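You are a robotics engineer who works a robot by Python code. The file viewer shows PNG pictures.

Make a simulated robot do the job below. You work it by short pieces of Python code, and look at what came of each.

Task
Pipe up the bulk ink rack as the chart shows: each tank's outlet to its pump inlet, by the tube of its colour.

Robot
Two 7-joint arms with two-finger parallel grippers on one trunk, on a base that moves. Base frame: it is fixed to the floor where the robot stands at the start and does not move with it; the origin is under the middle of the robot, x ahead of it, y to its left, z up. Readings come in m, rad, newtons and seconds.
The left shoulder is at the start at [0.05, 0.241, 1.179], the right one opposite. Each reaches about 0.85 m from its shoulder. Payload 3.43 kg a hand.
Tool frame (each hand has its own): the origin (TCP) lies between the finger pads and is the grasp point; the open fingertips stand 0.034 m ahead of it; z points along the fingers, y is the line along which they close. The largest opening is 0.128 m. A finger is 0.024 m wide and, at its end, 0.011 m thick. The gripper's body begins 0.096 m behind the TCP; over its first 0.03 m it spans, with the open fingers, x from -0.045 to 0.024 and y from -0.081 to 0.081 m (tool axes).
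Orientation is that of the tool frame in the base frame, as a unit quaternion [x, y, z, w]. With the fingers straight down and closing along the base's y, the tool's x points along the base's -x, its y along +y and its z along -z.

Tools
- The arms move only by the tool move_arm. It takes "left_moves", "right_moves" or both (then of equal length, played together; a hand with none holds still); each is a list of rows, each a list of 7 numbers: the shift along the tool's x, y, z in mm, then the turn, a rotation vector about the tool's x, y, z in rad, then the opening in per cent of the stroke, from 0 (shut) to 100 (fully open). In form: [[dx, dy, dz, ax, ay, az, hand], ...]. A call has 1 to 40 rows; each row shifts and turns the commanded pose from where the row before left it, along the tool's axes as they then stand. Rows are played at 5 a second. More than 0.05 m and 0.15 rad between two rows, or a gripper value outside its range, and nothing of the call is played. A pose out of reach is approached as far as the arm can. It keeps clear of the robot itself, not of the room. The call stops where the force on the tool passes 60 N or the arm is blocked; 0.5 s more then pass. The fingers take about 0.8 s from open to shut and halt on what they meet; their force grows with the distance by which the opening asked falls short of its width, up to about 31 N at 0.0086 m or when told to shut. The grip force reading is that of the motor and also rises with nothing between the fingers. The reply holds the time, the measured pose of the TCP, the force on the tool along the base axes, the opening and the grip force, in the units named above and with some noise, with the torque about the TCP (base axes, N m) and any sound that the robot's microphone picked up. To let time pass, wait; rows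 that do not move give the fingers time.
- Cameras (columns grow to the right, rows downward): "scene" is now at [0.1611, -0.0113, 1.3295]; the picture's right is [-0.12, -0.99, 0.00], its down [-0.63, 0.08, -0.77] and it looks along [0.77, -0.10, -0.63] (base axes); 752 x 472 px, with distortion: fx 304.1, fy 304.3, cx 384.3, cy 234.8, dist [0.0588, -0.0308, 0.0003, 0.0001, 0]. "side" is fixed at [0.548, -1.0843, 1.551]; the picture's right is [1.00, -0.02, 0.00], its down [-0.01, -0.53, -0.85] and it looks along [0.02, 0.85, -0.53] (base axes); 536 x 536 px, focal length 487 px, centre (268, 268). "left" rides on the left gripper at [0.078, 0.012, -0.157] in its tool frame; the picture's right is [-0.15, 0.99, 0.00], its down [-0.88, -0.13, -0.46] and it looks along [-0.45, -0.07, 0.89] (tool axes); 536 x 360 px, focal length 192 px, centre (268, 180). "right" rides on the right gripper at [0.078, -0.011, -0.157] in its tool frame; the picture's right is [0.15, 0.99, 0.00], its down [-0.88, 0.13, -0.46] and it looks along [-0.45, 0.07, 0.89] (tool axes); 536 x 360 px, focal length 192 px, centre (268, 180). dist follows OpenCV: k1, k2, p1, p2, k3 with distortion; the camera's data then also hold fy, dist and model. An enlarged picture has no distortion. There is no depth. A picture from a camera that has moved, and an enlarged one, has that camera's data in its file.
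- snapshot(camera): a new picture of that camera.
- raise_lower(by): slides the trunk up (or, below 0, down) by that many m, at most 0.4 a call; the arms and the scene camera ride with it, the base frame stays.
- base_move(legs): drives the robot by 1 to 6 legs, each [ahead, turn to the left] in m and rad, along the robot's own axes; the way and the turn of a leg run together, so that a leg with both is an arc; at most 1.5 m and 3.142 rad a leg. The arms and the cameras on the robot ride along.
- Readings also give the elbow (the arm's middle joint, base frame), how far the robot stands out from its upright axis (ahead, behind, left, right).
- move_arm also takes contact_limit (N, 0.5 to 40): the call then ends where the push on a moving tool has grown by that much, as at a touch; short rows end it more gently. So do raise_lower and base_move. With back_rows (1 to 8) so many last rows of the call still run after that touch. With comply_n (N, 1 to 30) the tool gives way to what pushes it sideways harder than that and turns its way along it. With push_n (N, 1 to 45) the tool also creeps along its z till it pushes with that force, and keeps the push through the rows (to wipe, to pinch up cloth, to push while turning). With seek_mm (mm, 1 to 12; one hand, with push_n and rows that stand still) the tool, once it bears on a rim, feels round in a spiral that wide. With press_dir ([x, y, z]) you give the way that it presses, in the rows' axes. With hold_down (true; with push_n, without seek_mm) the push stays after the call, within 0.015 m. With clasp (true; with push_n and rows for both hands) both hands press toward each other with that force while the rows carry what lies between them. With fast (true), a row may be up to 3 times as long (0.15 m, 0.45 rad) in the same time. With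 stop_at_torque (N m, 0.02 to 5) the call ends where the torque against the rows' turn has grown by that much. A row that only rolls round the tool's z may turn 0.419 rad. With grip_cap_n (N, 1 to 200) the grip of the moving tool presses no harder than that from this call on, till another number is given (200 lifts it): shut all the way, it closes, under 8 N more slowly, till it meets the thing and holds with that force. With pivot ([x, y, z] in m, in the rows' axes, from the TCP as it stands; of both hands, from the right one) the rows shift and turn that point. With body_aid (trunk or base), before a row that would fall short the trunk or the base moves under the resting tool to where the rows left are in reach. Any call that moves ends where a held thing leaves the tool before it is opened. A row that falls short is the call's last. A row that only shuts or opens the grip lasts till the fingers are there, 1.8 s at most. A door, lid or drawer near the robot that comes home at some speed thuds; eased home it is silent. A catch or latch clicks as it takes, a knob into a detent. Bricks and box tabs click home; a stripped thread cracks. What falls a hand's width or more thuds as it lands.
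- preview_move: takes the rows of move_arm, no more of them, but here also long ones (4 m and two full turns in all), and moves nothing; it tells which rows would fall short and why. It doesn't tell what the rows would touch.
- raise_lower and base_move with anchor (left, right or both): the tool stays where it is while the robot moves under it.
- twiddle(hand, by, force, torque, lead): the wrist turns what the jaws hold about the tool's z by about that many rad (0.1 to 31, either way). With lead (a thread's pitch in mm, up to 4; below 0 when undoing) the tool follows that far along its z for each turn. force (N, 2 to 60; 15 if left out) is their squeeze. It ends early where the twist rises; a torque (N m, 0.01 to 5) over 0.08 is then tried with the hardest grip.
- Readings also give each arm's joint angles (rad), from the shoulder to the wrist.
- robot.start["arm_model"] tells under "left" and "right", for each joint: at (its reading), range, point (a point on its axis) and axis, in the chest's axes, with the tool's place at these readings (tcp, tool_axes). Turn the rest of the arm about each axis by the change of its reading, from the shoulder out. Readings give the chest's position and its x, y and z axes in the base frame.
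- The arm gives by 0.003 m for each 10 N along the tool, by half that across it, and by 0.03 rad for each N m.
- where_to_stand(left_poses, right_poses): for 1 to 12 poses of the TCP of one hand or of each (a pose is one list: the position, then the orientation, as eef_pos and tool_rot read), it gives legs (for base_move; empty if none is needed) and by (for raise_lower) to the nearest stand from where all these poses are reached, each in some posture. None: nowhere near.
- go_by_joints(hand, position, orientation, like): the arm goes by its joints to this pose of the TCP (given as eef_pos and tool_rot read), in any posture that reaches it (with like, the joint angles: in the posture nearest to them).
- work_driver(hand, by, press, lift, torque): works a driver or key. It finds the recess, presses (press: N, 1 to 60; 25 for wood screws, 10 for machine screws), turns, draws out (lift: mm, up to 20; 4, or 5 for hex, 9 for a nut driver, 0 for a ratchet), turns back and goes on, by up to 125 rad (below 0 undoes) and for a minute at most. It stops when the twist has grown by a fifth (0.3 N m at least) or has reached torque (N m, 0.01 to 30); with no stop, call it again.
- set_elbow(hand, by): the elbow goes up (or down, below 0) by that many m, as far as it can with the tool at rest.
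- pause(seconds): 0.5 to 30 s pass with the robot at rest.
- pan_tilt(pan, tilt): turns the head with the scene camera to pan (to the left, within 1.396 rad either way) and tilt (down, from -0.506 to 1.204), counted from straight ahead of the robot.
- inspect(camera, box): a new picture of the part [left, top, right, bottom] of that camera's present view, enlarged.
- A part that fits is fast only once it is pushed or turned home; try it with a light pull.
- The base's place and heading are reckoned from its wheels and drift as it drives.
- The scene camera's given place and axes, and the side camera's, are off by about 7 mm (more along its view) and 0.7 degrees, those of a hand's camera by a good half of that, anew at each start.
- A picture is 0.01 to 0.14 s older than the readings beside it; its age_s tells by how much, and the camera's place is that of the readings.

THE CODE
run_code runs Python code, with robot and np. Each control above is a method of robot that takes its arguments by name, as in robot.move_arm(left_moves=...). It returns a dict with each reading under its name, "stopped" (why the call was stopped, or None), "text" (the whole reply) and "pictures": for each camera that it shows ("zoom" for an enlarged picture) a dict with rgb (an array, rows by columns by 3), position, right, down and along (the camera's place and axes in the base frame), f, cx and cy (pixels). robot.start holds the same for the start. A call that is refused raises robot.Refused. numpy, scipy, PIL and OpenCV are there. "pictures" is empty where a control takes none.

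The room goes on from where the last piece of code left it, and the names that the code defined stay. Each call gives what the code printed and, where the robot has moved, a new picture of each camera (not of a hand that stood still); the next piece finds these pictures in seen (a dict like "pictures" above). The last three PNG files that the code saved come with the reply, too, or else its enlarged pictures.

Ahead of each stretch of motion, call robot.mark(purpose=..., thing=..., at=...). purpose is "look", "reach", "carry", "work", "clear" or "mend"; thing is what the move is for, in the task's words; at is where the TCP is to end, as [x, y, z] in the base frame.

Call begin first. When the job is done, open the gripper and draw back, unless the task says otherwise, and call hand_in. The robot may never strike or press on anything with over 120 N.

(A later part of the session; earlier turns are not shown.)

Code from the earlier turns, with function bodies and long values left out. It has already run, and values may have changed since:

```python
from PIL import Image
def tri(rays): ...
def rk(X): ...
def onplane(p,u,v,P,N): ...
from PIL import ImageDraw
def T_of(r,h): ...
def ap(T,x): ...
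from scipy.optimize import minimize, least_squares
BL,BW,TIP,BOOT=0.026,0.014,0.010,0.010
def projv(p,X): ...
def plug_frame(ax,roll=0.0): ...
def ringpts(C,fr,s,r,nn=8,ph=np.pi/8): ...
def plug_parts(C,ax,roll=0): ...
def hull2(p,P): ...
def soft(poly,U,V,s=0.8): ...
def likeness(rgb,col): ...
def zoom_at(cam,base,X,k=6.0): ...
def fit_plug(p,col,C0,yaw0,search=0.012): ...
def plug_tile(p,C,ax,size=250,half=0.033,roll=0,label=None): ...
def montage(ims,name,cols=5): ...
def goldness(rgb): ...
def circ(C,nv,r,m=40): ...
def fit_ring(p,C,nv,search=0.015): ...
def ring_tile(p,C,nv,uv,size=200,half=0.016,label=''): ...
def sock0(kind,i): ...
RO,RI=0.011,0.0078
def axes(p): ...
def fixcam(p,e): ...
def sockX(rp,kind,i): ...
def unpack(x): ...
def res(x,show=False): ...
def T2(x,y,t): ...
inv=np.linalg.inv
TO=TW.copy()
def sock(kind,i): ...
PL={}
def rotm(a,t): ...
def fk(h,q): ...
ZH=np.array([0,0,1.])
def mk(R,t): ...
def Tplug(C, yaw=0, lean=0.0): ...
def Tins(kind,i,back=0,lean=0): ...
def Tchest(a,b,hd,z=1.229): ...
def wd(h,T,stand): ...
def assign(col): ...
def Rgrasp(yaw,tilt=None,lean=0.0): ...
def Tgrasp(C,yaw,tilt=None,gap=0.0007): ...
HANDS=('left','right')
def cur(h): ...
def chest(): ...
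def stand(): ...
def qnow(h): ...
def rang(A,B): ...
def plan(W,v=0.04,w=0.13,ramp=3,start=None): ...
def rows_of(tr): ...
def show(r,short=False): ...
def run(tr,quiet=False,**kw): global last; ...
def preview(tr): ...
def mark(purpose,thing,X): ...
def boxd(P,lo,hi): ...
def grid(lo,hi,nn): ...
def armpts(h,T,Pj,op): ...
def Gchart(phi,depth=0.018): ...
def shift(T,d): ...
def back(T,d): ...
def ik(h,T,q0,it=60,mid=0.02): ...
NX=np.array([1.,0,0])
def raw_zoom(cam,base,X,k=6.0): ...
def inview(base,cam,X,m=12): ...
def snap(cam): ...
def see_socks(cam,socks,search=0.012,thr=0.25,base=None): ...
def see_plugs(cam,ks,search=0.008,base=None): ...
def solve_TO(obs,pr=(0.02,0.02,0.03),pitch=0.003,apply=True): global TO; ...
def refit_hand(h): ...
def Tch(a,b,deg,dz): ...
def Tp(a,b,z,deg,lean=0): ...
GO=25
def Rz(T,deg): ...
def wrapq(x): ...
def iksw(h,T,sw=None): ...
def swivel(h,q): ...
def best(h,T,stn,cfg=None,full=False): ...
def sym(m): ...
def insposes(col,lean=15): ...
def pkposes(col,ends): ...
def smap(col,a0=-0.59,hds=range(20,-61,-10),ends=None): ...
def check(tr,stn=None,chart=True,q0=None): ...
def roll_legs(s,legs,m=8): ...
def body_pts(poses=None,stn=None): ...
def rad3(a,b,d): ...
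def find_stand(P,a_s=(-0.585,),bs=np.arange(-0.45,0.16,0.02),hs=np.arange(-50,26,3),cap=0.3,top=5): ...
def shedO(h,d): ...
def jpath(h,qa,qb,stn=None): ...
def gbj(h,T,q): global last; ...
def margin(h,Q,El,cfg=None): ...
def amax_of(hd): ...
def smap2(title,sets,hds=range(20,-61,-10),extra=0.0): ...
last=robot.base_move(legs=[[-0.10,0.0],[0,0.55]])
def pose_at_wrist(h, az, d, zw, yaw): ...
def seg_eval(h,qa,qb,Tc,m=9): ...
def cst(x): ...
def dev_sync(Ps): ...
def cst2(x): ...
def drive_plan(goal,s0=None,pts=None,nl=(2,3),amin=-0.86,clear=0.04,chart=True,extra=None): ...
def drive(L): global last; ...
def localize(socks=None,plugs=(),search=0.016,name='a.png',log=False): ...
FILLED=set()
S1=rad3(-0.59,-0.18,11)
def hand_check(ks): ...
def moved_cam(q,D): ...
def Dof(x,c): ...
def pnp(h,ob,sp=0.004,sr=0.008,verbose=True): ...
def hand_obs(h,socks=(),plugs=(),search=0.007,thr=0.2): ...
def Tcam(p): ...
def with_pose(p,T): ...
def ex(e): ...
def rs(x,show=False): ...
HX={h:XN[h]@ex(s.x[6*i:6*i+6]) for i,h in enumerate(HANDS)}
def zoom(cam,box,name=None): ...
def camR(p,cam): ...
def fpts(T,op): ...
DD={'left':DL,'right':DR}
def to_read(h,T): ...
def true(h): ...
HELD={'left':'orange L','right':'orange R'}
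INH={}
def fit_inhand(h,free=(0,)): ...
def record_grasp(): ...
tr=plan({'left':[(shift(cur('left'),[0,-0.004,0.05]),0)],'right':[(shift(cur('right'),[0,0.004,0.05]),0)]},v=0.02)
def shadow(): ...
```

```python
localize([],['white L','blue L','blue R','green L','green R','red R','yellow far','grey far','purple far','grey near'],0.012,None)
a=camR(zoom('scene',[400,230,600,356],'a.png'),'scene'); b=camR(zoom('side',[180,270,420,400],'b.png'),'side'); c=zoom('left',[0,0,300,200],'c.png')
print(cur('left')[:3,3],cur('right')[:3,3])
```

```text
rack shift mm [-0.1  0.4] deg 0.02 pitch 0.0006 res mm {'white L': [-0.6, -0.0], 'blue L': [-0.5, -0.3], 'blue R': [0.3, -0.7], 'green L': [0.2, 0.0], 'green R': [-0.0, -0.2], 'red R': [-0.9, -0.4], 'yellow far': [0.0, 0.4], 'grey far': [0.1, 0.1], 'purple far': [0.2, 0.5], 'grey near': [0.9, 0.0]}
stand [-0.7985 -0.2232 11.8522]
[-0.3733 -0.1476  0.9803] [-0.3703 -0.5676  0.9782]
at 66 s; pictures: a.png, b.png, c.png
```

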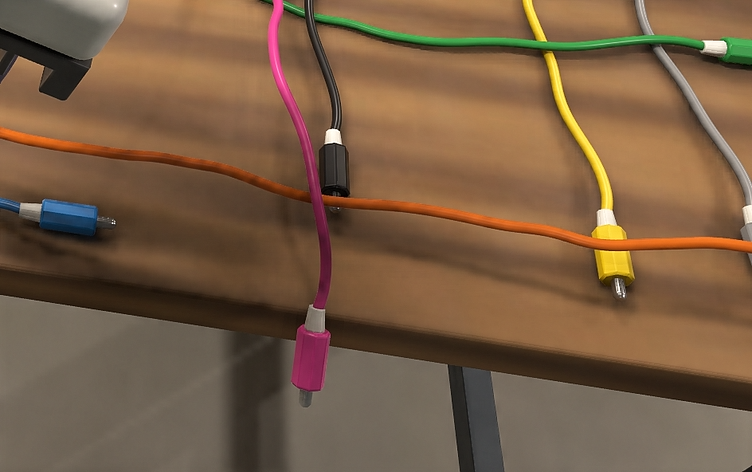

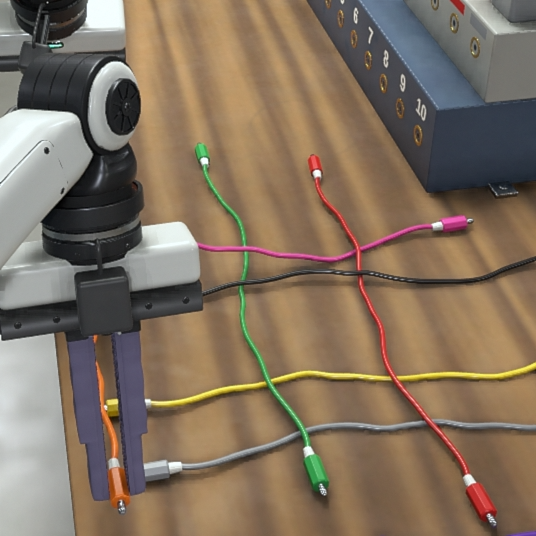

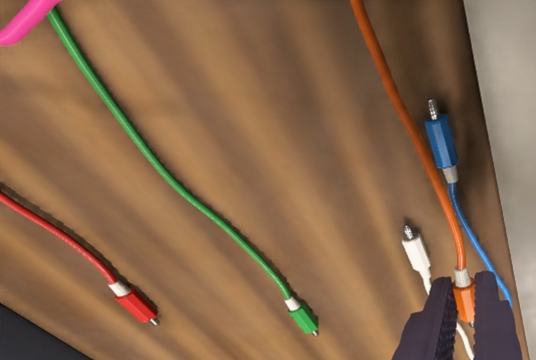

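```python
A_,B_=cur('left'),cur('right')
dl=[[-0.012,0,-0.024],[-0.045,0,-0.038],[-0.06,0.004,-0.07],[-0.062,0.008,-0.115]]
tr=plan({'left':[(shift(A_,np.array(d)*[1,-1,1]),0) for d in dl],'right':[(shift(B_,d),0) for d in dl]},v=0.016,ramp=2); check(tr)
if 'every row' in preview(tr)['text']:
    mark('mend','pink tube caught on the orange tube',tr['left'][-1][0][:3,3]); run(tr)
    zoom('scene',[380,230,620,400],'a.png')
```

```text
left 11 rows; margin 0.09 at 6, end 0.16; jump 0.21 q [ 1.18  0.01 -1.6   1.57  1.09 -1.84  2.84] sw 75 {}
right 11 rows; margin 0.21 at 7, end 0.27; jump 0.18 q [ 0.74  1.38 -1.21  2.23 -2.13  1.58 -0.49] sw 95 {}
arm-arm 0.099 at 11
preview 11 rows: every row is in reach
t 68.6 stopped: None stand [-0.799  -0.2233 11.8522] chest z 1.2194
  left [-0.4345 -0.1549  0.8652] F [ 1.0021 -0.0768 -0.2   ] M [0.0018 0.0098 0.    ] open 0.0127 grip 31.2 q [ 1.44 -0.03 -1.85  1.58  1.36 -1.6   2.93] elbow [-0.5    0.058  1.173]
  right [-0.4337 -0.5608  0.8632] F [ 1.1113 -0.6041  0.2   ] M [ 0.0179 -0.0133  0.02  ] open 0.0124 grip 30.8 q [ 0.51  1.36 -0.94  2.24 -2.14  1.64 -0.53] elbow [-0.595 -0.732  1.156]
at 69 s; pictures: scene, right, left, side, a.png
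```

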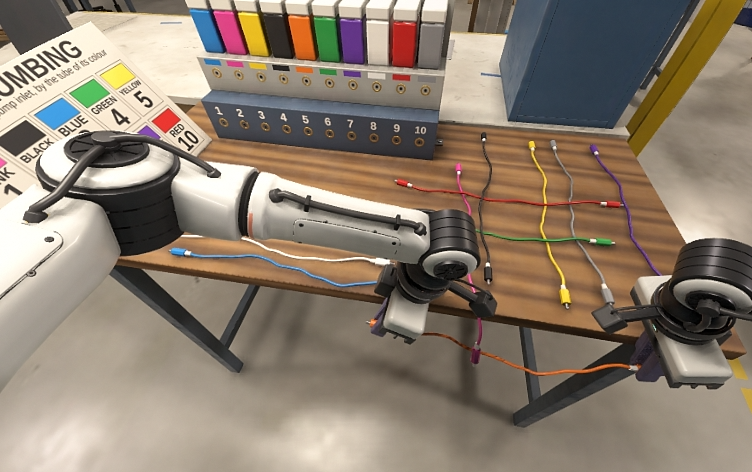

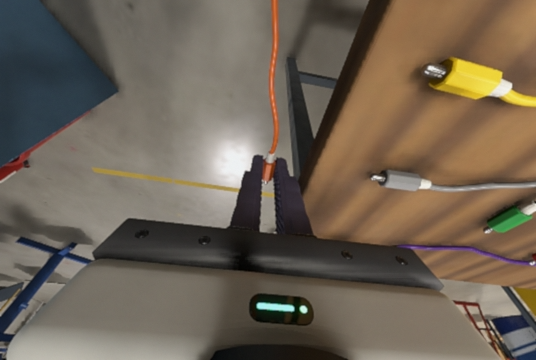

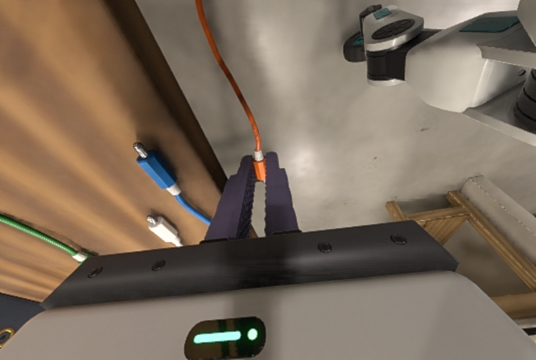

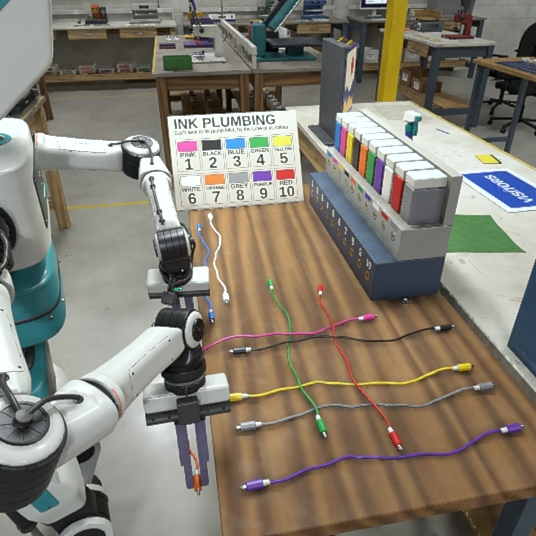

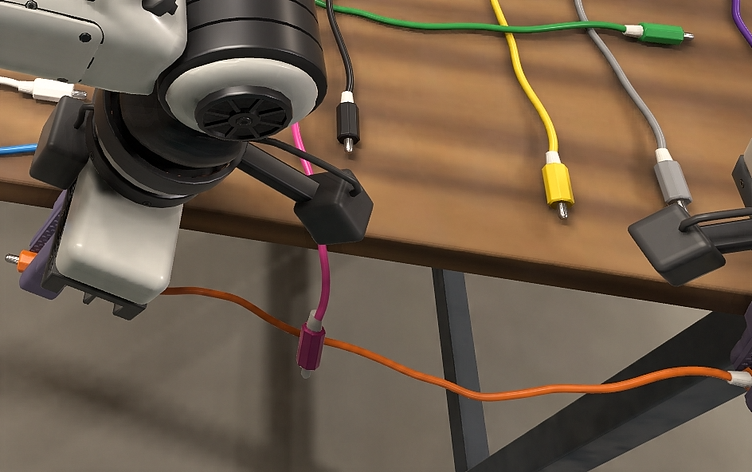

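```python
def Th(h,a,b,z,deg=0,lean=0,pitch=0):
    """tool pose that puts the held plug's centre at (a,b,z), level, heading deg"""
    C,ax=INH[h]; ax=ax/np.linalg.norm(ax); sd=np.array([0,1.,0]); sd=sd-(sd@ax)*ax; Ft=np.stack([ax,sd,np.cross(ax,sd)],1)
    R=rotm(ZH,np.radians(deg))@rotm(np.array([0,-1.,0]),np.radians(pitch))@rotm(NX,np.radians(lean))@Ft.T
    return mk(R,np.array([a,b,z])-R@C)
def plug_now(h): return ap(cur(h),INH[h][0])
def span(tr): 
    d=[np.linalg.norm(ap(A,INH['left'][0]-0.023*INH['left'][1])-ap(B,INH['right'][0]-0.023*INH['right'][1])) for (A,_),(B,_) in zip(tr['left'],tr['right'])]; print('boot to boot max %.3f at %d, end %.3f'%(max(d),np.argmax(d),d[-1]))
print(plug_now('left'),plug_now('right'),rang(Th('left',0,0,0,0),Tplug([0,0,0])))
W={'left':[(Th('left',-0.485,-0.125,0.828,65),0),(Th('left',-0.49,-0.085,0.93,50),0),(Th('left',-0.42,0.04,1.05,22,-5),0),(Th('left',-0.305,0.16,1.08,3,-12),0)],
   'right':[(Th('right',-0.50,-0.54,0.828,-78),0),(Th('right',-0.51,-0.49,0.93,-65),0),(Th('right',-0.45,-0.29,1.05,-30,4),0),(Th('right',-0.305,-0.07,1.07,0,10),0)]}
tr=plan(W,v=0.035,w=0.12); check(tr); span(tr); preview(tr);
```

```text
[-0.4335 -0.1427  0.8364] [-0.4332 -0.5731  0.8349] 0.0014198203734790648
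left 23 rows; margin 0.15 at 2, end 0.69; jump 0.17 q [ 1.98  0.96 -1.81  1.55  1.86 -1.31  0.45] sw 95 {}
right 23 rows; margin -1.00 at 5, end 0.42; jump 1.21 q [ 1.85  0.15 -1.59  1.52 -1.62  1.44 -1.52] sw 100 {}
arm-arm 0.091 at 4
boot to boot max 0.385 at 0, end 0.229
preview 23 rows: right hand would fall short: row 5, 6, 7, 8, 9 (row 5: joint 4 at its end (1 is at the shoulder); short by 0.021 m and 0.052 rad; another posture of the arm reaches the last pose; with body_aid the robot looks for a place from which the rows are in reach)
at 70 s; pictures: scene, side
```

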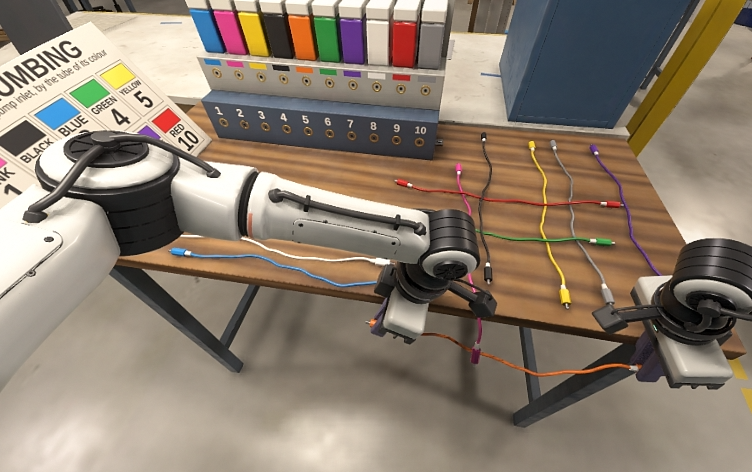

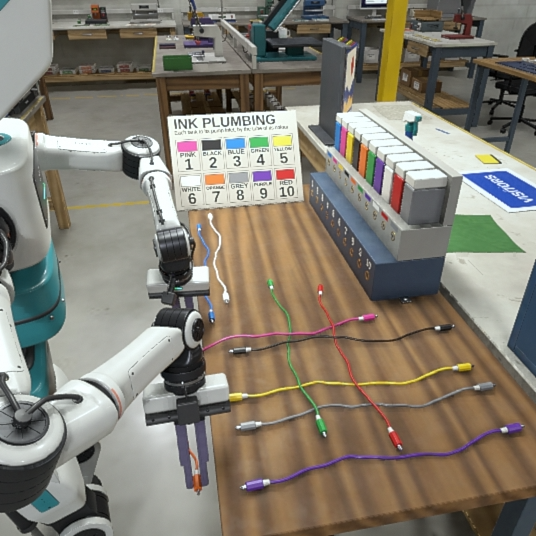

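```python
if drive([[-0.10,0]]):
    pL,pR=plug_now('left'),plug_now('right'); Dm=T2(*stand())@inv(T2(*S1))
    W={'left':[(Th('left',pL[0]+0.005,pL[1]+0.015,0.92,72),0),(Th('left',-0.48,-0.03,1.04,35,-4),0),(Dm@Th('left',-0.10,0.19,1.08,3,-12),0)],
       'right':[(Th('right',pR[0]+0.005,pR[1]+0.035,0.92,-75),0),(Th('right',-0.49,-0.37,1.04,-40,4),0),(Dm@Th('right',-0.10,-0.04,1.07,0,10),0)]}
    tr=plan(W,v=0.038,w=0.12); check(tr); span(tr)
    if 'every row' in preview(tr)['text']:
        mark('carry','orange tube',sock('in',7)-[0.03,0,-0.03]); run(tr)
```

```text
t 71.2 stopped: None stand [-0.9026 -0.2447 11.9095] chest z 1.2207
  left [-0.5319 -0.1753  0.8648] F [-0.1969  0.035   0.1   ] M [ 0.0457 -0.0285  0.02  ] open 0.0127 grip 30.7 
  right [-0.5323 -0.5816  0.8638] F [ 0.0876  0.4923 -0.2   ] M [ 0.0081 -0.0116 -0.02  ] open 0.0124 grip 30.6 
left 18 rows; margin 0.15 at 1, end 0.58; jump 0.19 q [ 2.11  0.98 -1.98  1.63  1.91 -1.24  0.49] sw 100 {}
right 18 rows; margin 0.06 at 6, end 0.44; jump 0.36 q [ 1.85  0.17 -1.59  1.58 -1.62  1.44 -1.5 ] sw 100 {}
arm-arm 0.076 at 5
boot to boot max 0.385 at 0, end 0.229
preview 18 rows: every row is in reach
t 75.7 stopped: None stand [-0.9031 -0.2448 11.9095] chest z 1.2303
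  left [-0.4312  0.1364  1.1082] F [-0.4747  0.1861 -0.7   ] M [-0.0046  0.0313  0.03  ] open 0.0127 grip 31.4 q [ 1.72  1.02 -1.46  1.65  1.69 -1.43  0.54] elbow [-0.779  0.284  1.26 ]
  right [-0.4282 -0.101   1.0984] F [0.5098 0.0108 0.4   ] M [ 0.0162 -0.0232  0.    ] open 0.0125 grip 31.2 q [ 1.73  0.17 -1.48  1.59 -1.73  1.53 -1.5 ] elbow [-0.499 -0.441  1.28 ]
at 76 s; pictures: scene, right, left, side
```

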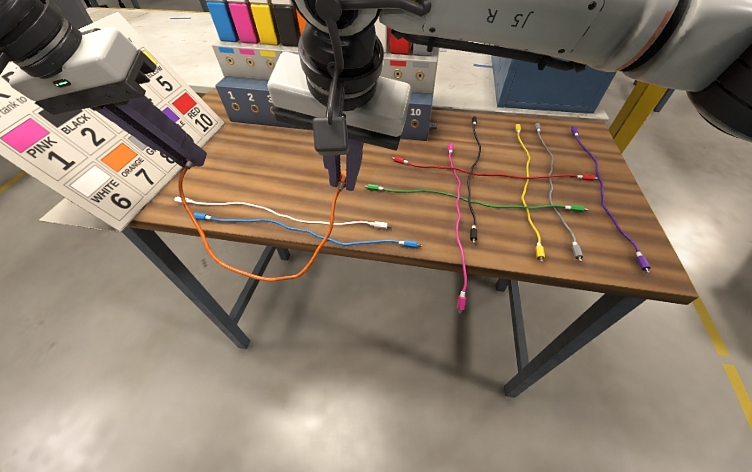

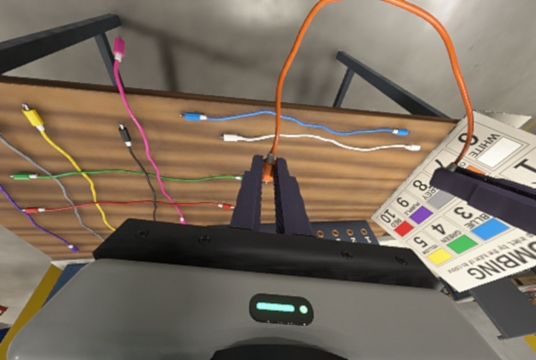

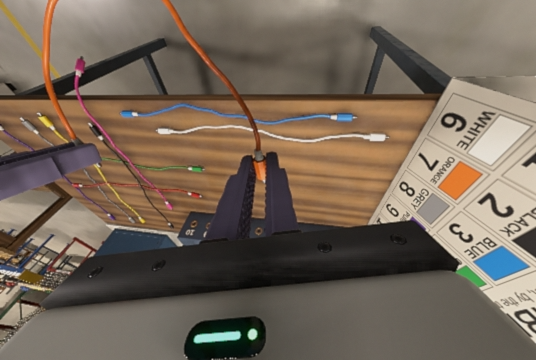

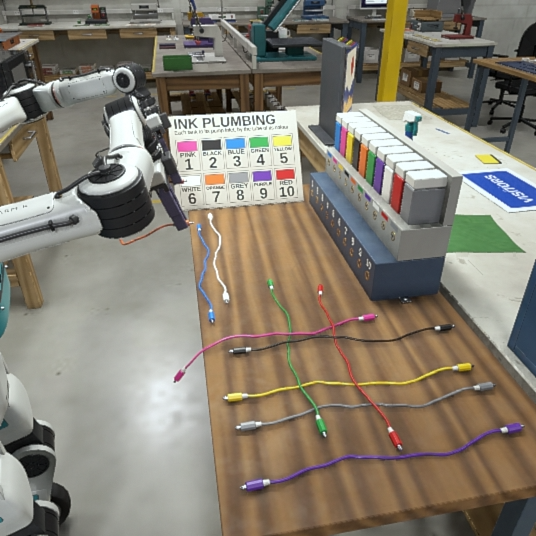

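```python
S2=rad3(-0.59,-0.10,10)
for h,T in insposes('orange',12): print(h,best(h,T,S2))
L=drive_plan(S2,nl=(1,2),amin=-0.92)
if drive(L): localize([('in',1),('in',2),('in',3),('in',4),('in',9),('in',10),('out',2),('out',3),('out',4),('out',9),('out',10)],['blue R','white R','white L','green R','yellow near'])
```

```text
left 0.47705584489373837
right 0.5398451855966429
legs [[0.181, 0.467], [0.168, -0.5]] cost 3.7 clear 0.076 a -0.9 -0.59 b -0.24 -0.1 hd [10. 39.]
t 79.3 stopped: None stand [-0.5893 -0.0959  9.2739] chest z 1.2298
  left [-0.0988  0.2633  1.1074] F [-0.6608 -0.2887 -0.6   ] M [-0.0098  0.0018  0.01  ] open 0.0127 grip 31.4 
  right [-0.1063  0.0235  1.0968] F [ 0.1727 -0.7417  0.    ] M [-0.0116 -0.0081 -0.03  ] open 0.0124 grip 30.9 
rack shift mm [-0.7  0.4] deg -0.08 pitch 0.0005 res mm {'in1': [-0.3, -0.0], 'in2': [-0.2, -0.1], 'in3': [-0.0, -0.0], 'in4': [0.0, 0.0], 'in9': [0.0, 0.2], 'in10': [-0.1, 0.2], 'out2': [0.2, -0.2], 'out3': [0.3, -0.1], 'out4': [0.2, -0.2], 'out9': [0.1, 0.2], 'out10': [0.0, 0.2], 'blue R': [0.2, 0.1], 'white R': [-0.4, -0.1], 'white L': [-0.8, 0.0], 'green R': [-0.2, -0.2], 'yellow near': [0.5, -0.2]}
stand [-0.5885 -0.0971  9.3491]
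at 79 s; pictures: scene, right, left, side, a.png
```

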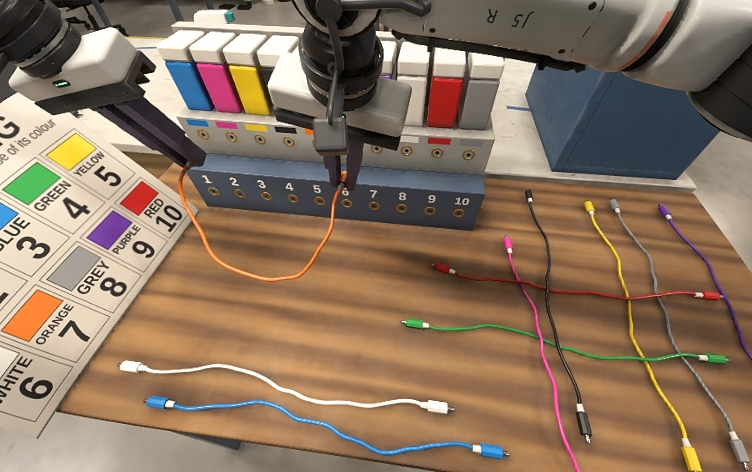

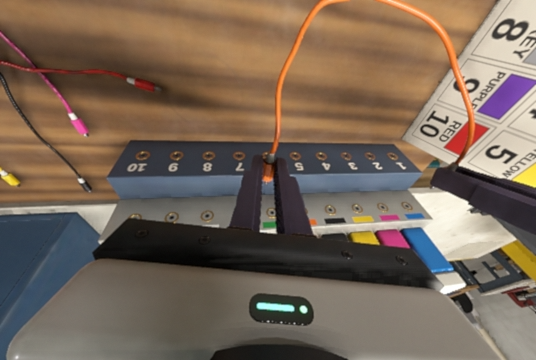

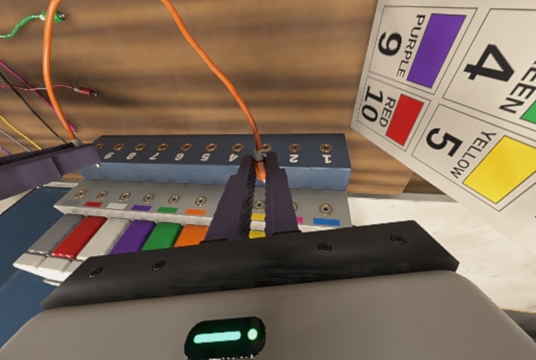

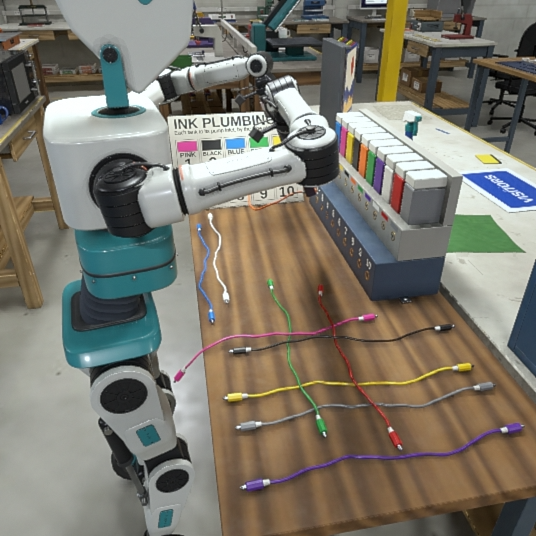

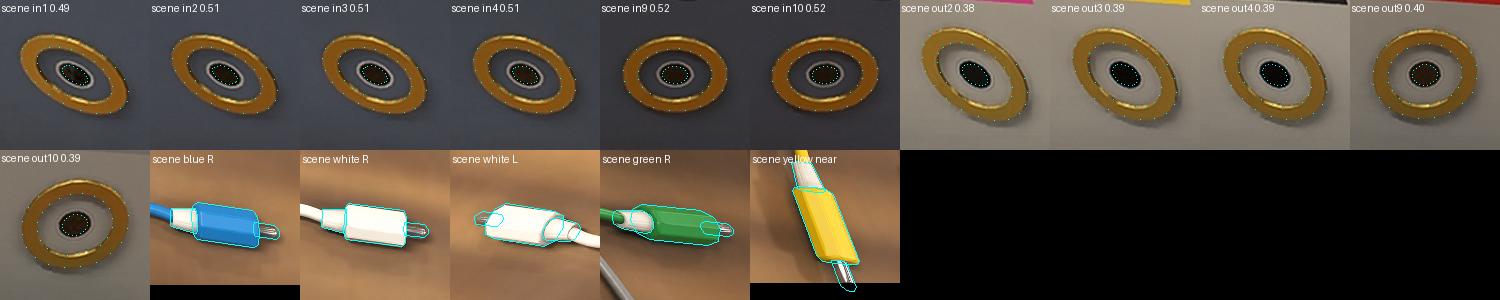

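```python
def pre(h,s,gap=0.008,lean=0,pitch=0): X=sock(*s); return Th(h,X[0]-BL/2-TIP-gap,X[1],X[2],0,lean,pitch)
def near_socks(s,k=3): return [(kd,i) for kd in (('in',) if s[0]=='in' else ('out','in')) for i in range(max(1,s[1]-k),min(10,s[1]+k)+1) if (kd,i) not in FILLED and (kd,i)!=s]
def tip_true(h): C,ax=INH[h]; return ap(true(h),C+ax*(BL/2+TIP))
def view_tip(h,s,cams=('side','scene')):
    ims=[]; T=true(h); C=ap(T,INH[h][0]); ax=T[:3,:3]@INH[h][1]; X=sock(*s)
    for cam in cams:
        base=snap(cam)
        if not inview(base,cam,X): continue
        p=camR(raw_zoom(cam,base,(X+C)/2),cam); ims.append(plug_tile(p,C,ax,440,0.04,label=cam))
    p=moved_cam(camR(zoom(h,[215,140,320,225]),h),DD[h]); im=Image.fromarray(p['rgb']).resize((1072,720),Image.BICUBIC); d=ImageDraw.Draw(im)
    for P in plug_parts(C,ax): q=hull2(p,P)*2; d.line([tuple(z) for z in q]+[tuple(q[0])],fill=(0,255,255))
    for r in (0.0032,RO):
        for z in projv(p,circ(X,NX,r))*2: d.ellipse([z[0]-1,z[1]-1,z[0]+1,z[1]+1],fill=(255,0,255))
    c=projv(p,ap(T,INH[h][0]+INH[h][1]*0.016))*2; ims.append(im.crop((int(c[0]-250),int(c[1]-250),int(c[0]+250),int(c[1]+250))).resize((440,440)))
    return ims
def aim(h,s,refit=True):
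    ob,tl=hand_obs(h,near_socks(s),search=0.006,thr=0.3); DD[h]=pnp(h,ob); ims=[]
    if refit:
        C,ax,im=fit_inhand(h); INH[h]=(C,ax)
    e=tip_true(h)-sock(*s); ax=true(h)[:3,:3]@INH[h][1]; print(h,'tip minus socket mm',(e*1e3).round(1),'axis',ax.round(3))
    montage(view_tip(h,s),'a.png'); return e
LEAN={'left':-12,'right':10}
W={'right':[(pre('right',('in',7),0.04,10)@np.eye(4),0),(pre('right',('in',7),0.008,10),0)],'left':[(Th('left',-0.07,0.21,1.04,0,-12),0),(Th('left',-0.05,0.19,1.03,0,-12),0)]}
W['right'][0]=(shift(W['right'][0][0],[0,0,0.025]),0)
tr=plan(W,v=0.03); check(tr); span(tr)
if 'every row' in preview(tr)['text']:
    mark('carry','orange tube plug to inlet 7',W['right'][-1][0][:3,3]); run(tr); aim('right',('in',7))
```

```text
right 8 rows; margin 0.44 at 0, end 0.51; jump 0.06 q [ 1.49  0.24 -1.62  1.48 -1.94  1.28 -1.65] sw 90 {'base': (0.026, 8, 154)}
left 8 rows; margin 0.59 at 0, end 0.67; jump 0.04 q [ 1.59  0.84 -1.45  1.61  1.58 -1.33  0.64] sw 85 {}
arm-arm 0.128 at 8
boot to boot max 0.234 at 4, end 0.216
preview 8 rows: every row is in reach
t 81.5 stopped: None stand [-0.5882 -0.0969  9.3491] chest z 1.2298
  left [-0.0632  0.1939  1.0589] F [ 0.7182 -0.5331  0.1   ] M [-0.0214 -0.0064 -0.01  ] open 0.0127 grip 30.6 q [ 1.61  0.84 -1.48  1.61  1.6  -1.31  0.64] elbow [-0.39   0.397  1.242]
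  right [-0.042  -0.0041  0.9571] F [ 0.4057  1.1469 -0.7   ] M [0.0116 0.0081 0.05  ] open 0.0124 grip 31.2 q [ 1.5   0.24 -1.64  1.47 -1.92  1.26 -1.66] elbow [-0.182 -0.334  1.207]
right true minus read: mm [ 0.7 -1.1 -0.4] +- [0.3 0.4 0.4] mrad [-1. -0.  2.] res {'in4': [-0.1, -0.1], 'in5': [0.2, -0.1], 'in6': [-0.0, 0.1], 'in8': [-0.1, 0.1], 'in9': [-0.1, 0.1], 'in10': [0.1, -0.1]}
right in hand: along 3.0 side 0.0 up 0.0 mm, yaw 0.0 pitch 0.0 deg C [-5.8  0.  31.7]
right tip minus socket mm [-3.1 -0.3  0.4] axis [ 1.     0.    -0.003]
at 82 s; pictures: scene, right, left, side, a.png
```

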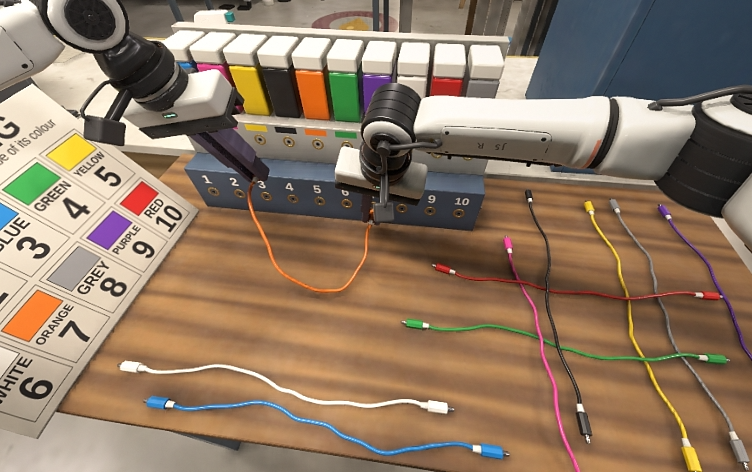

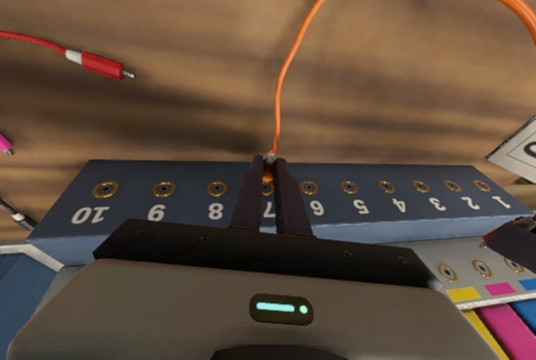

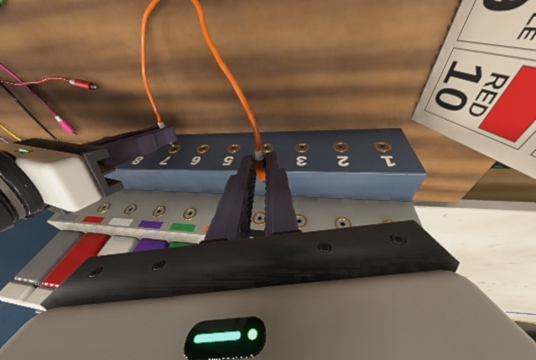

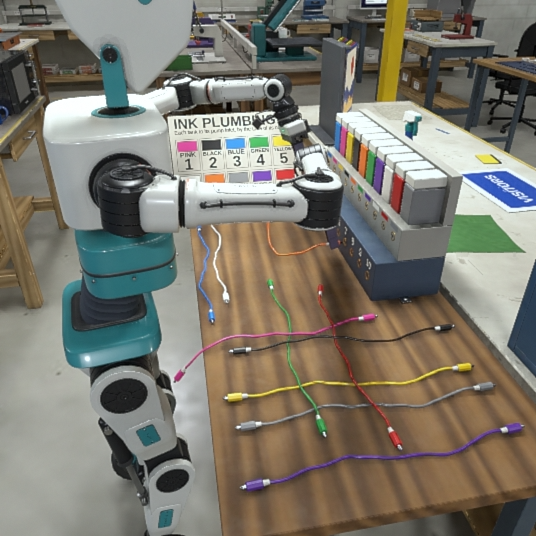

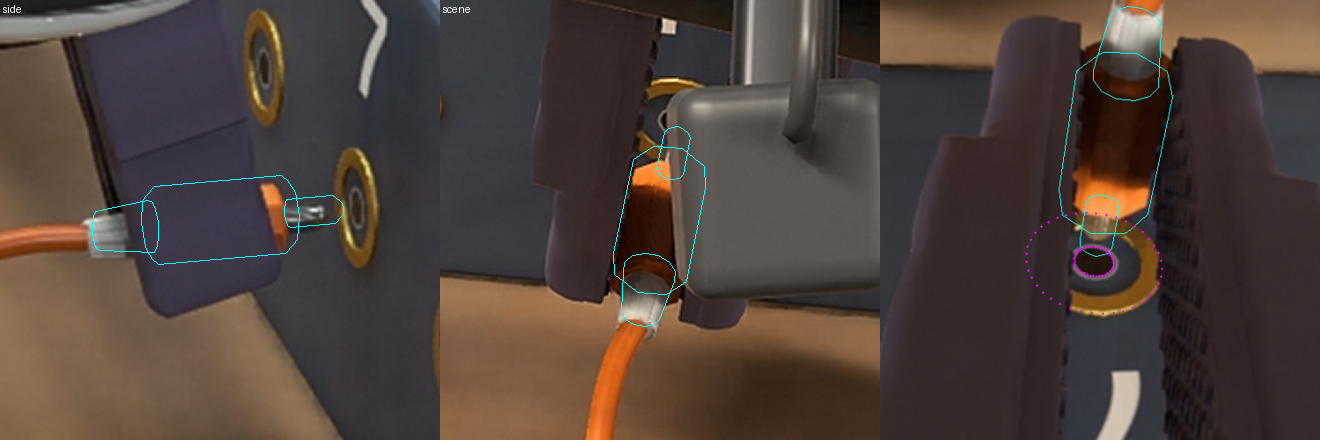

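```python
C,ax=INH['right']; INH['right']=(C-0.003*ax,ax)
def push(h,s,over=0.0015,limit=15,dz=0.0):
    e=tip_true(h)-sock(*s); T=cur(h); lat=np.array([0,-e[1],-e[2]+dz]); tot=-e[0]+TIP+over
    xs=[min(0.003,-e[0]*0.5)]
    while xs[-1]<tot-1e-6: xs.append(min(tot,xs[-1]+0.003))
    tr={h:[(T,0)]+[(shift(T,lat+[x,0,0]),0) for x in xs+[tot]]}
    r=run(tr,contact_limit=limit); print('   tip depth mm',((tip_true(h)-sock(*s))*1e3).round(1))
mark('work','orange tube plug into inlet 7',pre('right',('in',7),-0.01,10)[:3,3])
push('right',('in',7),dz=0.0002); aim('right',('in',7),False)
```

```text
t 83.1 stopped: None stand [-0.5883 -0.097   9.3491] chest z 1.2305
  left [-0.0641  0.1936  1.0598] F [ 0.197  -0.0348 -0.4   ] M [-0.0313 -0.0046 -0.02  ] open 0.0127 grip 31.1 q [ 1.61  0.84 -1.48  1.61  1.6  -1.31  0.64] elbow [-0.39   0.397  1.242]
  right [-0.0304 -0.0041  0.9583] F [-11.0764  -2.9179   1.5   ] M [-0.0092  0.2352 -0.02  ] open 0.0124 grip 31.2 q [ 1.5   0.23 -1.63  1.4  -1.89  1.26 -1.72] elbow [-0.185 -0.33   1.207]
   tip depth mm [ 5.2 -0.2  1.1]
right true minus read: mm [ 0.4 -1.  -0.7] +- [0.3 0.3 0.3] mrad [-2.  0.  1.] res {'in4': [-0.1, 0.0], 'in5': [0.1, 0.0], 'in6': [-0.0, -0.1], 'in8': [-0.0, 0.0], 'in9': [0.0, 0.0], 'in10': [-0.0, 0.0]}
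right tip minus socket mm [ 4.9 -0.2  0.8] axis [ 1.     0.003 -0.015]
at 83 s; pictures: scene, right, side, a.png
```

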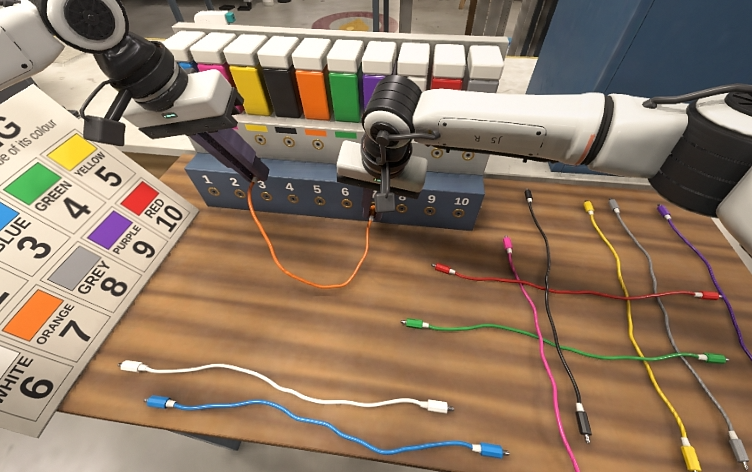

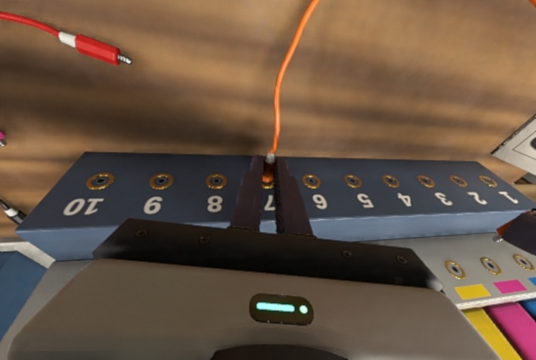

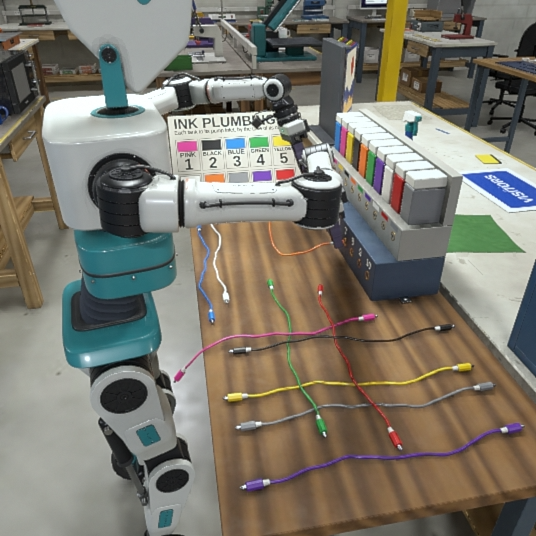

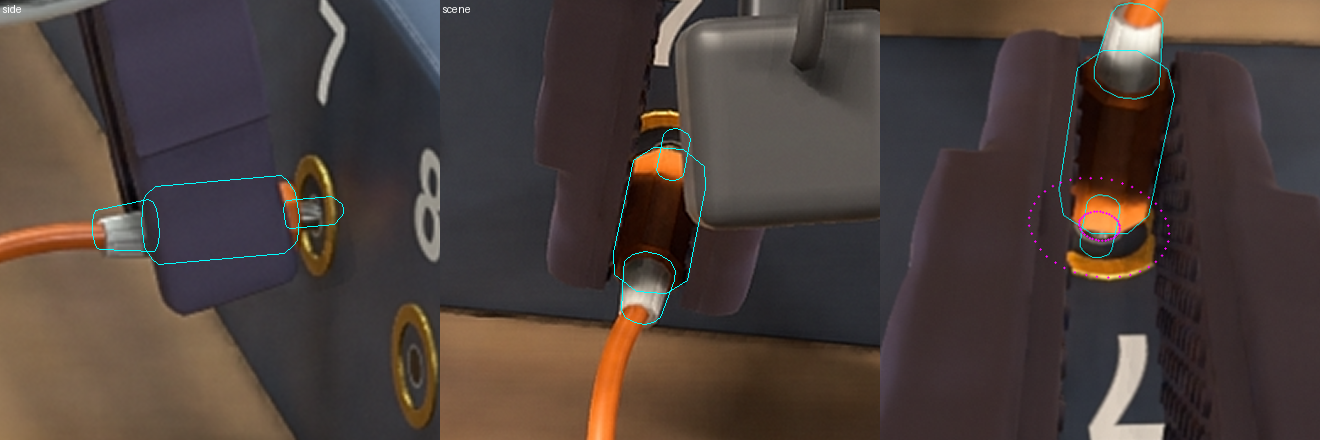

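```python
def nudge(h,ds,op=0,**kw):
    T=cur(h); return run({h:[(T,op)]+[(shift(T,d),op) for d in ds]},quiet=True,**kw)
def fshow(h):
    F=inv(TO)[:3,:3]@last[h+'_ft_force']; ex_=[ln for ln in last['text'].split('\n') if ln.split(':')[0] not in last or 'sound' in ln]
    print('t',last['clock'],last['stopped'],'F',F.round(1),'tip',((tip_true(h)-sock(*TGT[h]))*1e3).round(1),ex_,[k for k in last if k not in robot.start])
TGT={'right':('in',7),'left':('out',5)}
nudge('right',[[0.002,0,0],[0.004,0,0],[0.006,0,0],[0.006,0,0]],contact_limit=14); fshow('right'); aim('right',('in',7),False)
```

```text
t 84.1 None F [-13.9  -4.    4. ] tip [ 8.8 -0.9  1.6] [] ["right joints allow a turn about the tool's z of", 'heard', 'stops so far']
right true minus read: mm [ 1.  -0.3 -1.4] +- [0.3 0.3 0.3] mrad [-3.  0.  1.] res {'in4': [-0.1, -0.1], 'in5': [0.1, 0.0], 'in6': [-0.0, 0.0], 'in8': [-0.0, 0.1], 'in9': [-0.0, 0.0], 'in10': [0.0, -0.0]}
right tip minus socket mm [ 9.4 -0.2  0.9] axis [ 1.     0.004 -0.019]
at 84 s; pictures: scene, right, side, a.png
```

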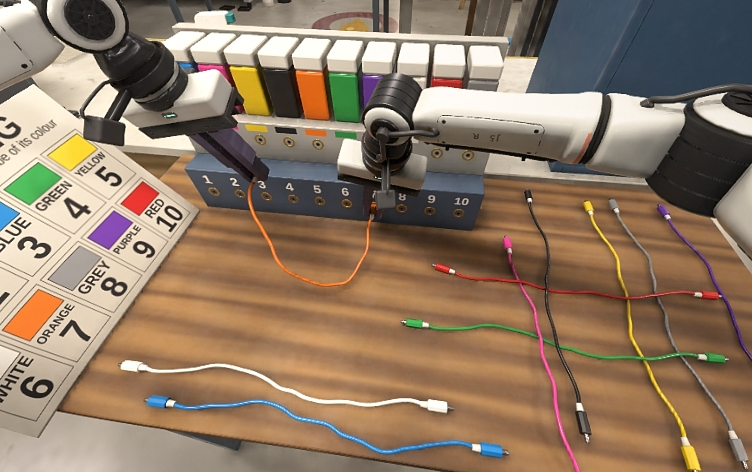

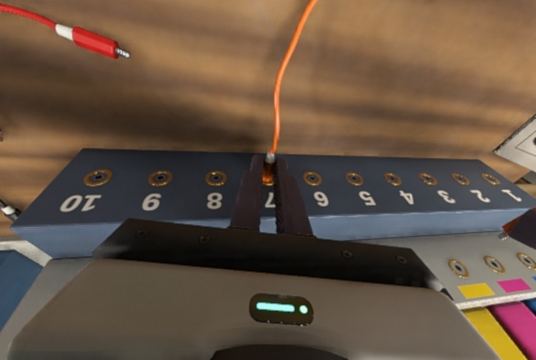

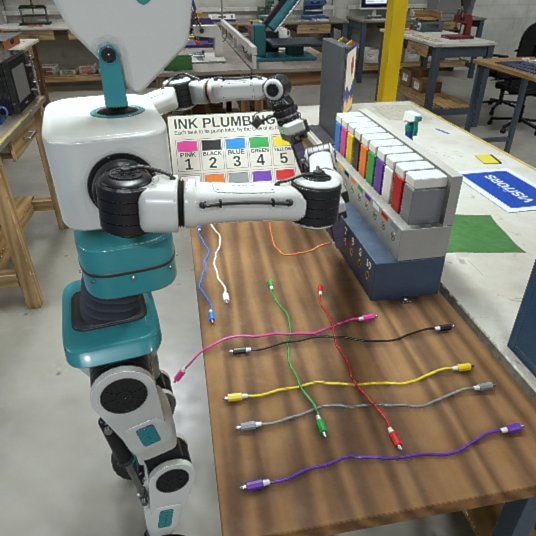

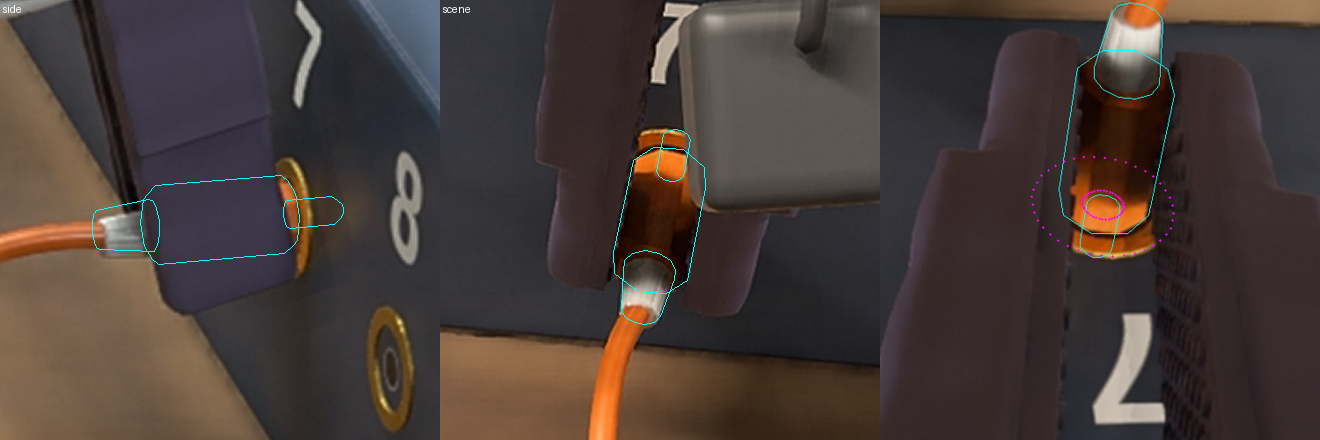

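```python
print(last['text'])
```

```text
clock: 84.1
left_eef_pos: [0.6739, 0.2302, 1.0602]
left_tool_rot: [-0.102, 0.977, -0.093, 0.165]
left_ft_force: [0.1, -0.3, 0.2]
left_ft_torque: [0.03, -0.03, -0.02]
left_opening: 0.0127
left_finger_force: 30.9
left_joint angles: [1.614, 0.84, -1.48, 1.611, 1.597, -1.314, 0.644]
left_elbow: [0.3179, 0.3736, 1.2416]
right_eef_pos: [0.7461, 0.0416, 0.9592]
right_tool_rot: [-0.073, 0.983, 0.099, 0.138]
right_ft_force: [-13.0, -6.4, 4.0]
right_ft_torque: [-0.15, 0.25, -0.05]
right_opening: 0.0124
right_finger_force: 31.9
right_joint angles: [1.497, 0.222, -1.627, 1.377, -1.883, 1.257, -1.738]
right_elbow: [0.6459, -0.3036, 1.2069]
right joints allow a turn about the tool's z of: [5.236, -1.222]
trunk travel left (down, up): [-0.401, 0.0]
robot x, y, heading: [0.2088, -0.1469, 0.338]
stands out: [0.59, 0.28, 0.523, 0.35]
chest position: [0.2127, -0.1522, 1.2294]
chest axes: [[0.9426, 0.3338, 0.002], [-0.3338, 0.9426, 0.0001], [-0.0019, -0.0008, 1.0]]
head pan, tilt: [-0.051, 0.878]
heard: snap
stops so far: 2
at 84 s; pictures: none, as the robot has not moved
```

```python
def fshow(h):
    F=inv(TO)[:3,:3]@last[h+'_ft_force']; print('t',last['clock'],last['stopped'],'F',F.round(1),'tip',((tip_true(h)-sock(*TGT[h]))*1e3).round(1),'heard:',last.get('heard'))
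nudge('right',[[0.002,0,-0.0005],[0.002,0,-0.0005]]); fshow('right')
nudge('right',[[-0.005,0,0],[-0.0095,0,0],[-0.0115,0,0],[-0.0115,0,0]],contact_limit=25); fshow('right'); aim('right',('in',7),False)
```

```text
t 84.6 None F [-16.3  -4.    4.8] tip [ 9.4 -0.3  0.9] heard: None
t 85.8 None F [ 2.8  0.  -0.7] tip [8.8 0.1 1. ] heard: None
right true minus read: mm [ 1.5 -0.7 -1.4] +- [0.3 0.3 0.3] mrad [-2. -0.  2.] res {'in4': [-0.1, -0.1], 'in5': [-0.0, -0.0], 'in6': [0.2, 0.1], 'in8': [-0.1, 0.0], 'in9': [-0.1, 0.0], 'in10': [0.1, 0.0]}
right tip minus socket mm [ 9.2 -0.2  1. ] axis [ 1.    -0.003  0.005]
at 86 s; pictures: scene, side, a.png
```

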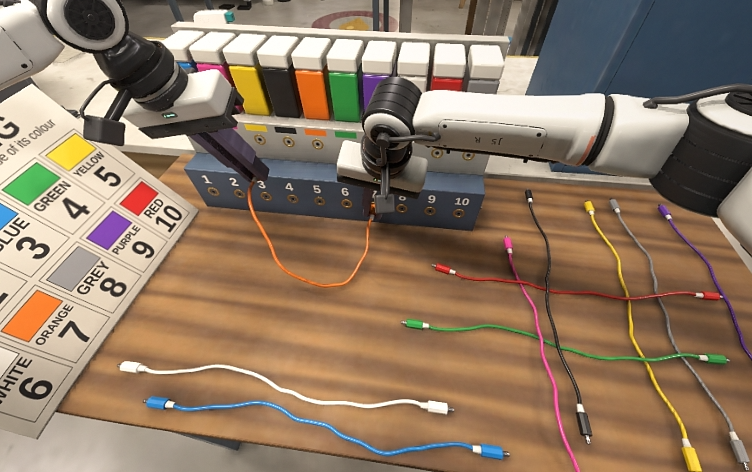

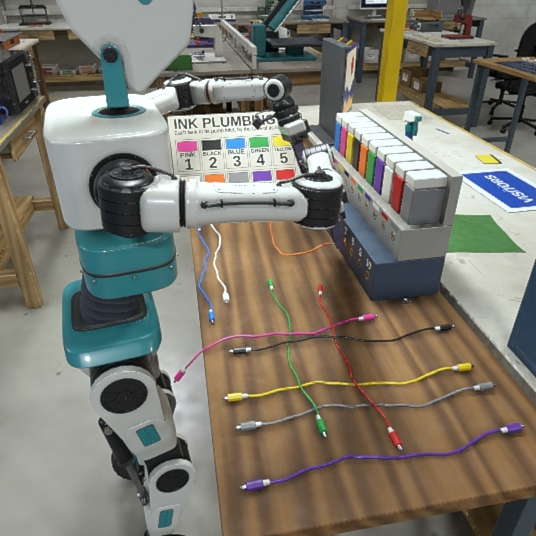

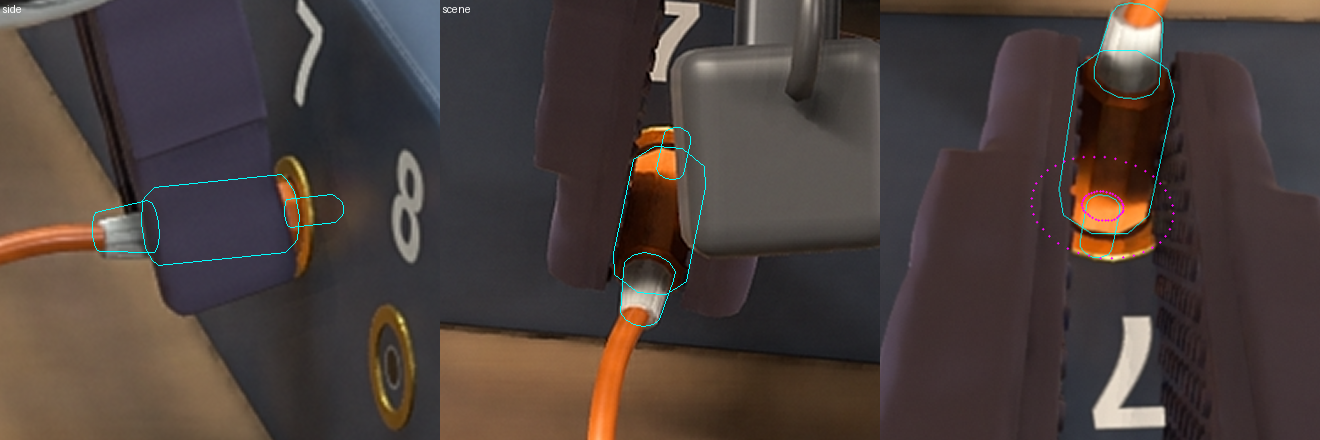

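```python
FILLED.add(('in',7))
C,ax=INH['left']; up=np.cross(ax,[0,1.,0]); up*=-np.sign(up[2]); INH['left']=(C+0.0007*ax-0.0009*up,ax)
mark('clear','orange tube plug in inlet 7',[-0.13,-0.18,1.07])
T=shift(cur('right'),[0.0012,0,0]); run({'right':[(cur('right'),0),(T,22)]},quiet=True); T=cur('right'); Lp=cur('left')
W={'right':[(back(T,0.05),22),(Tp(-0.12,-0.12,1.02,-25,5),GO),(Tp(-0.16,-0.24,1.02,-60),GO)],
   'left':[(Lp,0),(shift(pre('left',('out',5),0.04,-12),[0,0.03,0.002]),0),(pre('left',('out',5),0.008,-12),0)]}
tr=plan(W,v=0.03); check(tr)
if 'every row' in preview(tr)['text']:
    mark('carry','orange tube plug to the orange tank outlet',W['left'][-1][0][:3,3]); run(tr); aim('left',('out',5),False)
```

```text
right 14 rows; margin 0.30 at 11, end 0.32; jump 0.14 q [ 1.94  0.66 -1.83  2.1  -1.49  1.68 -0.54] sw 105 {'base': (0.011, 0, 166)}
left 14 rows; margin 0.60 at 14, end 0.60; jump 0.04 q [ 1.6   0.51 -1.46  1.3   1.54 -1.32  0.66] sw 85 {'upper': (0.026, 14, 154), 'tanks': (0.037, 14, 154)}
arm-arm 0.120 at 2
preview 14 rows: every row is in reach
t 89.9 stopped: None stand [-0.5882 -0.0969  9.3491] chest z 1.2322
  left [0.0056 0.1187 1.0573] F [-0.84   -0.1563 -1.5   ] M [ 0.0116  0.0081 -0.01  ] open 0.0127 grip 31.9 q [ 1.62  0.52 -1.52  1.31  1.57 -1.28  0.66] elbow [-0.322  0.326  1.25 ]
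  right [-0.1633 -0.2298  1.052 ] F [-0.4865  0.6952 -0.6   ] M [-0.0098  0.0017  0.    ] open 0.0324 grip 0.0 q [ 1.82  0.68 -1.7   2.09 -1.54  1.77 -0.55] elbow [-0.222 -0.468  1.294]
left true minus read: mm [ 2.2  0.3 -1.9] +- [0.3 0.3 0.2] mrad [-0.  1. -1.] res {'out2': [-0.0, 0.1], 'out3': [0.1, 0.1], 'out4': [0.1, 0.1], 'out7': [-0.0, -0.0], 'out8': [0.1, -0.1], 'in2': [-0.2, -0.1], 'in3': [-0.2, -0.1], 'in4': [0.0, -0.1], 'in5': [0.1, -0.1], 'in6': [0.1, 0.0]}
left tip minus socket mm [-6.1  0.9 -2. ] axis [1.    0.    0.003]
at 90 s; pictures: scene, right, left, side, a.png
```

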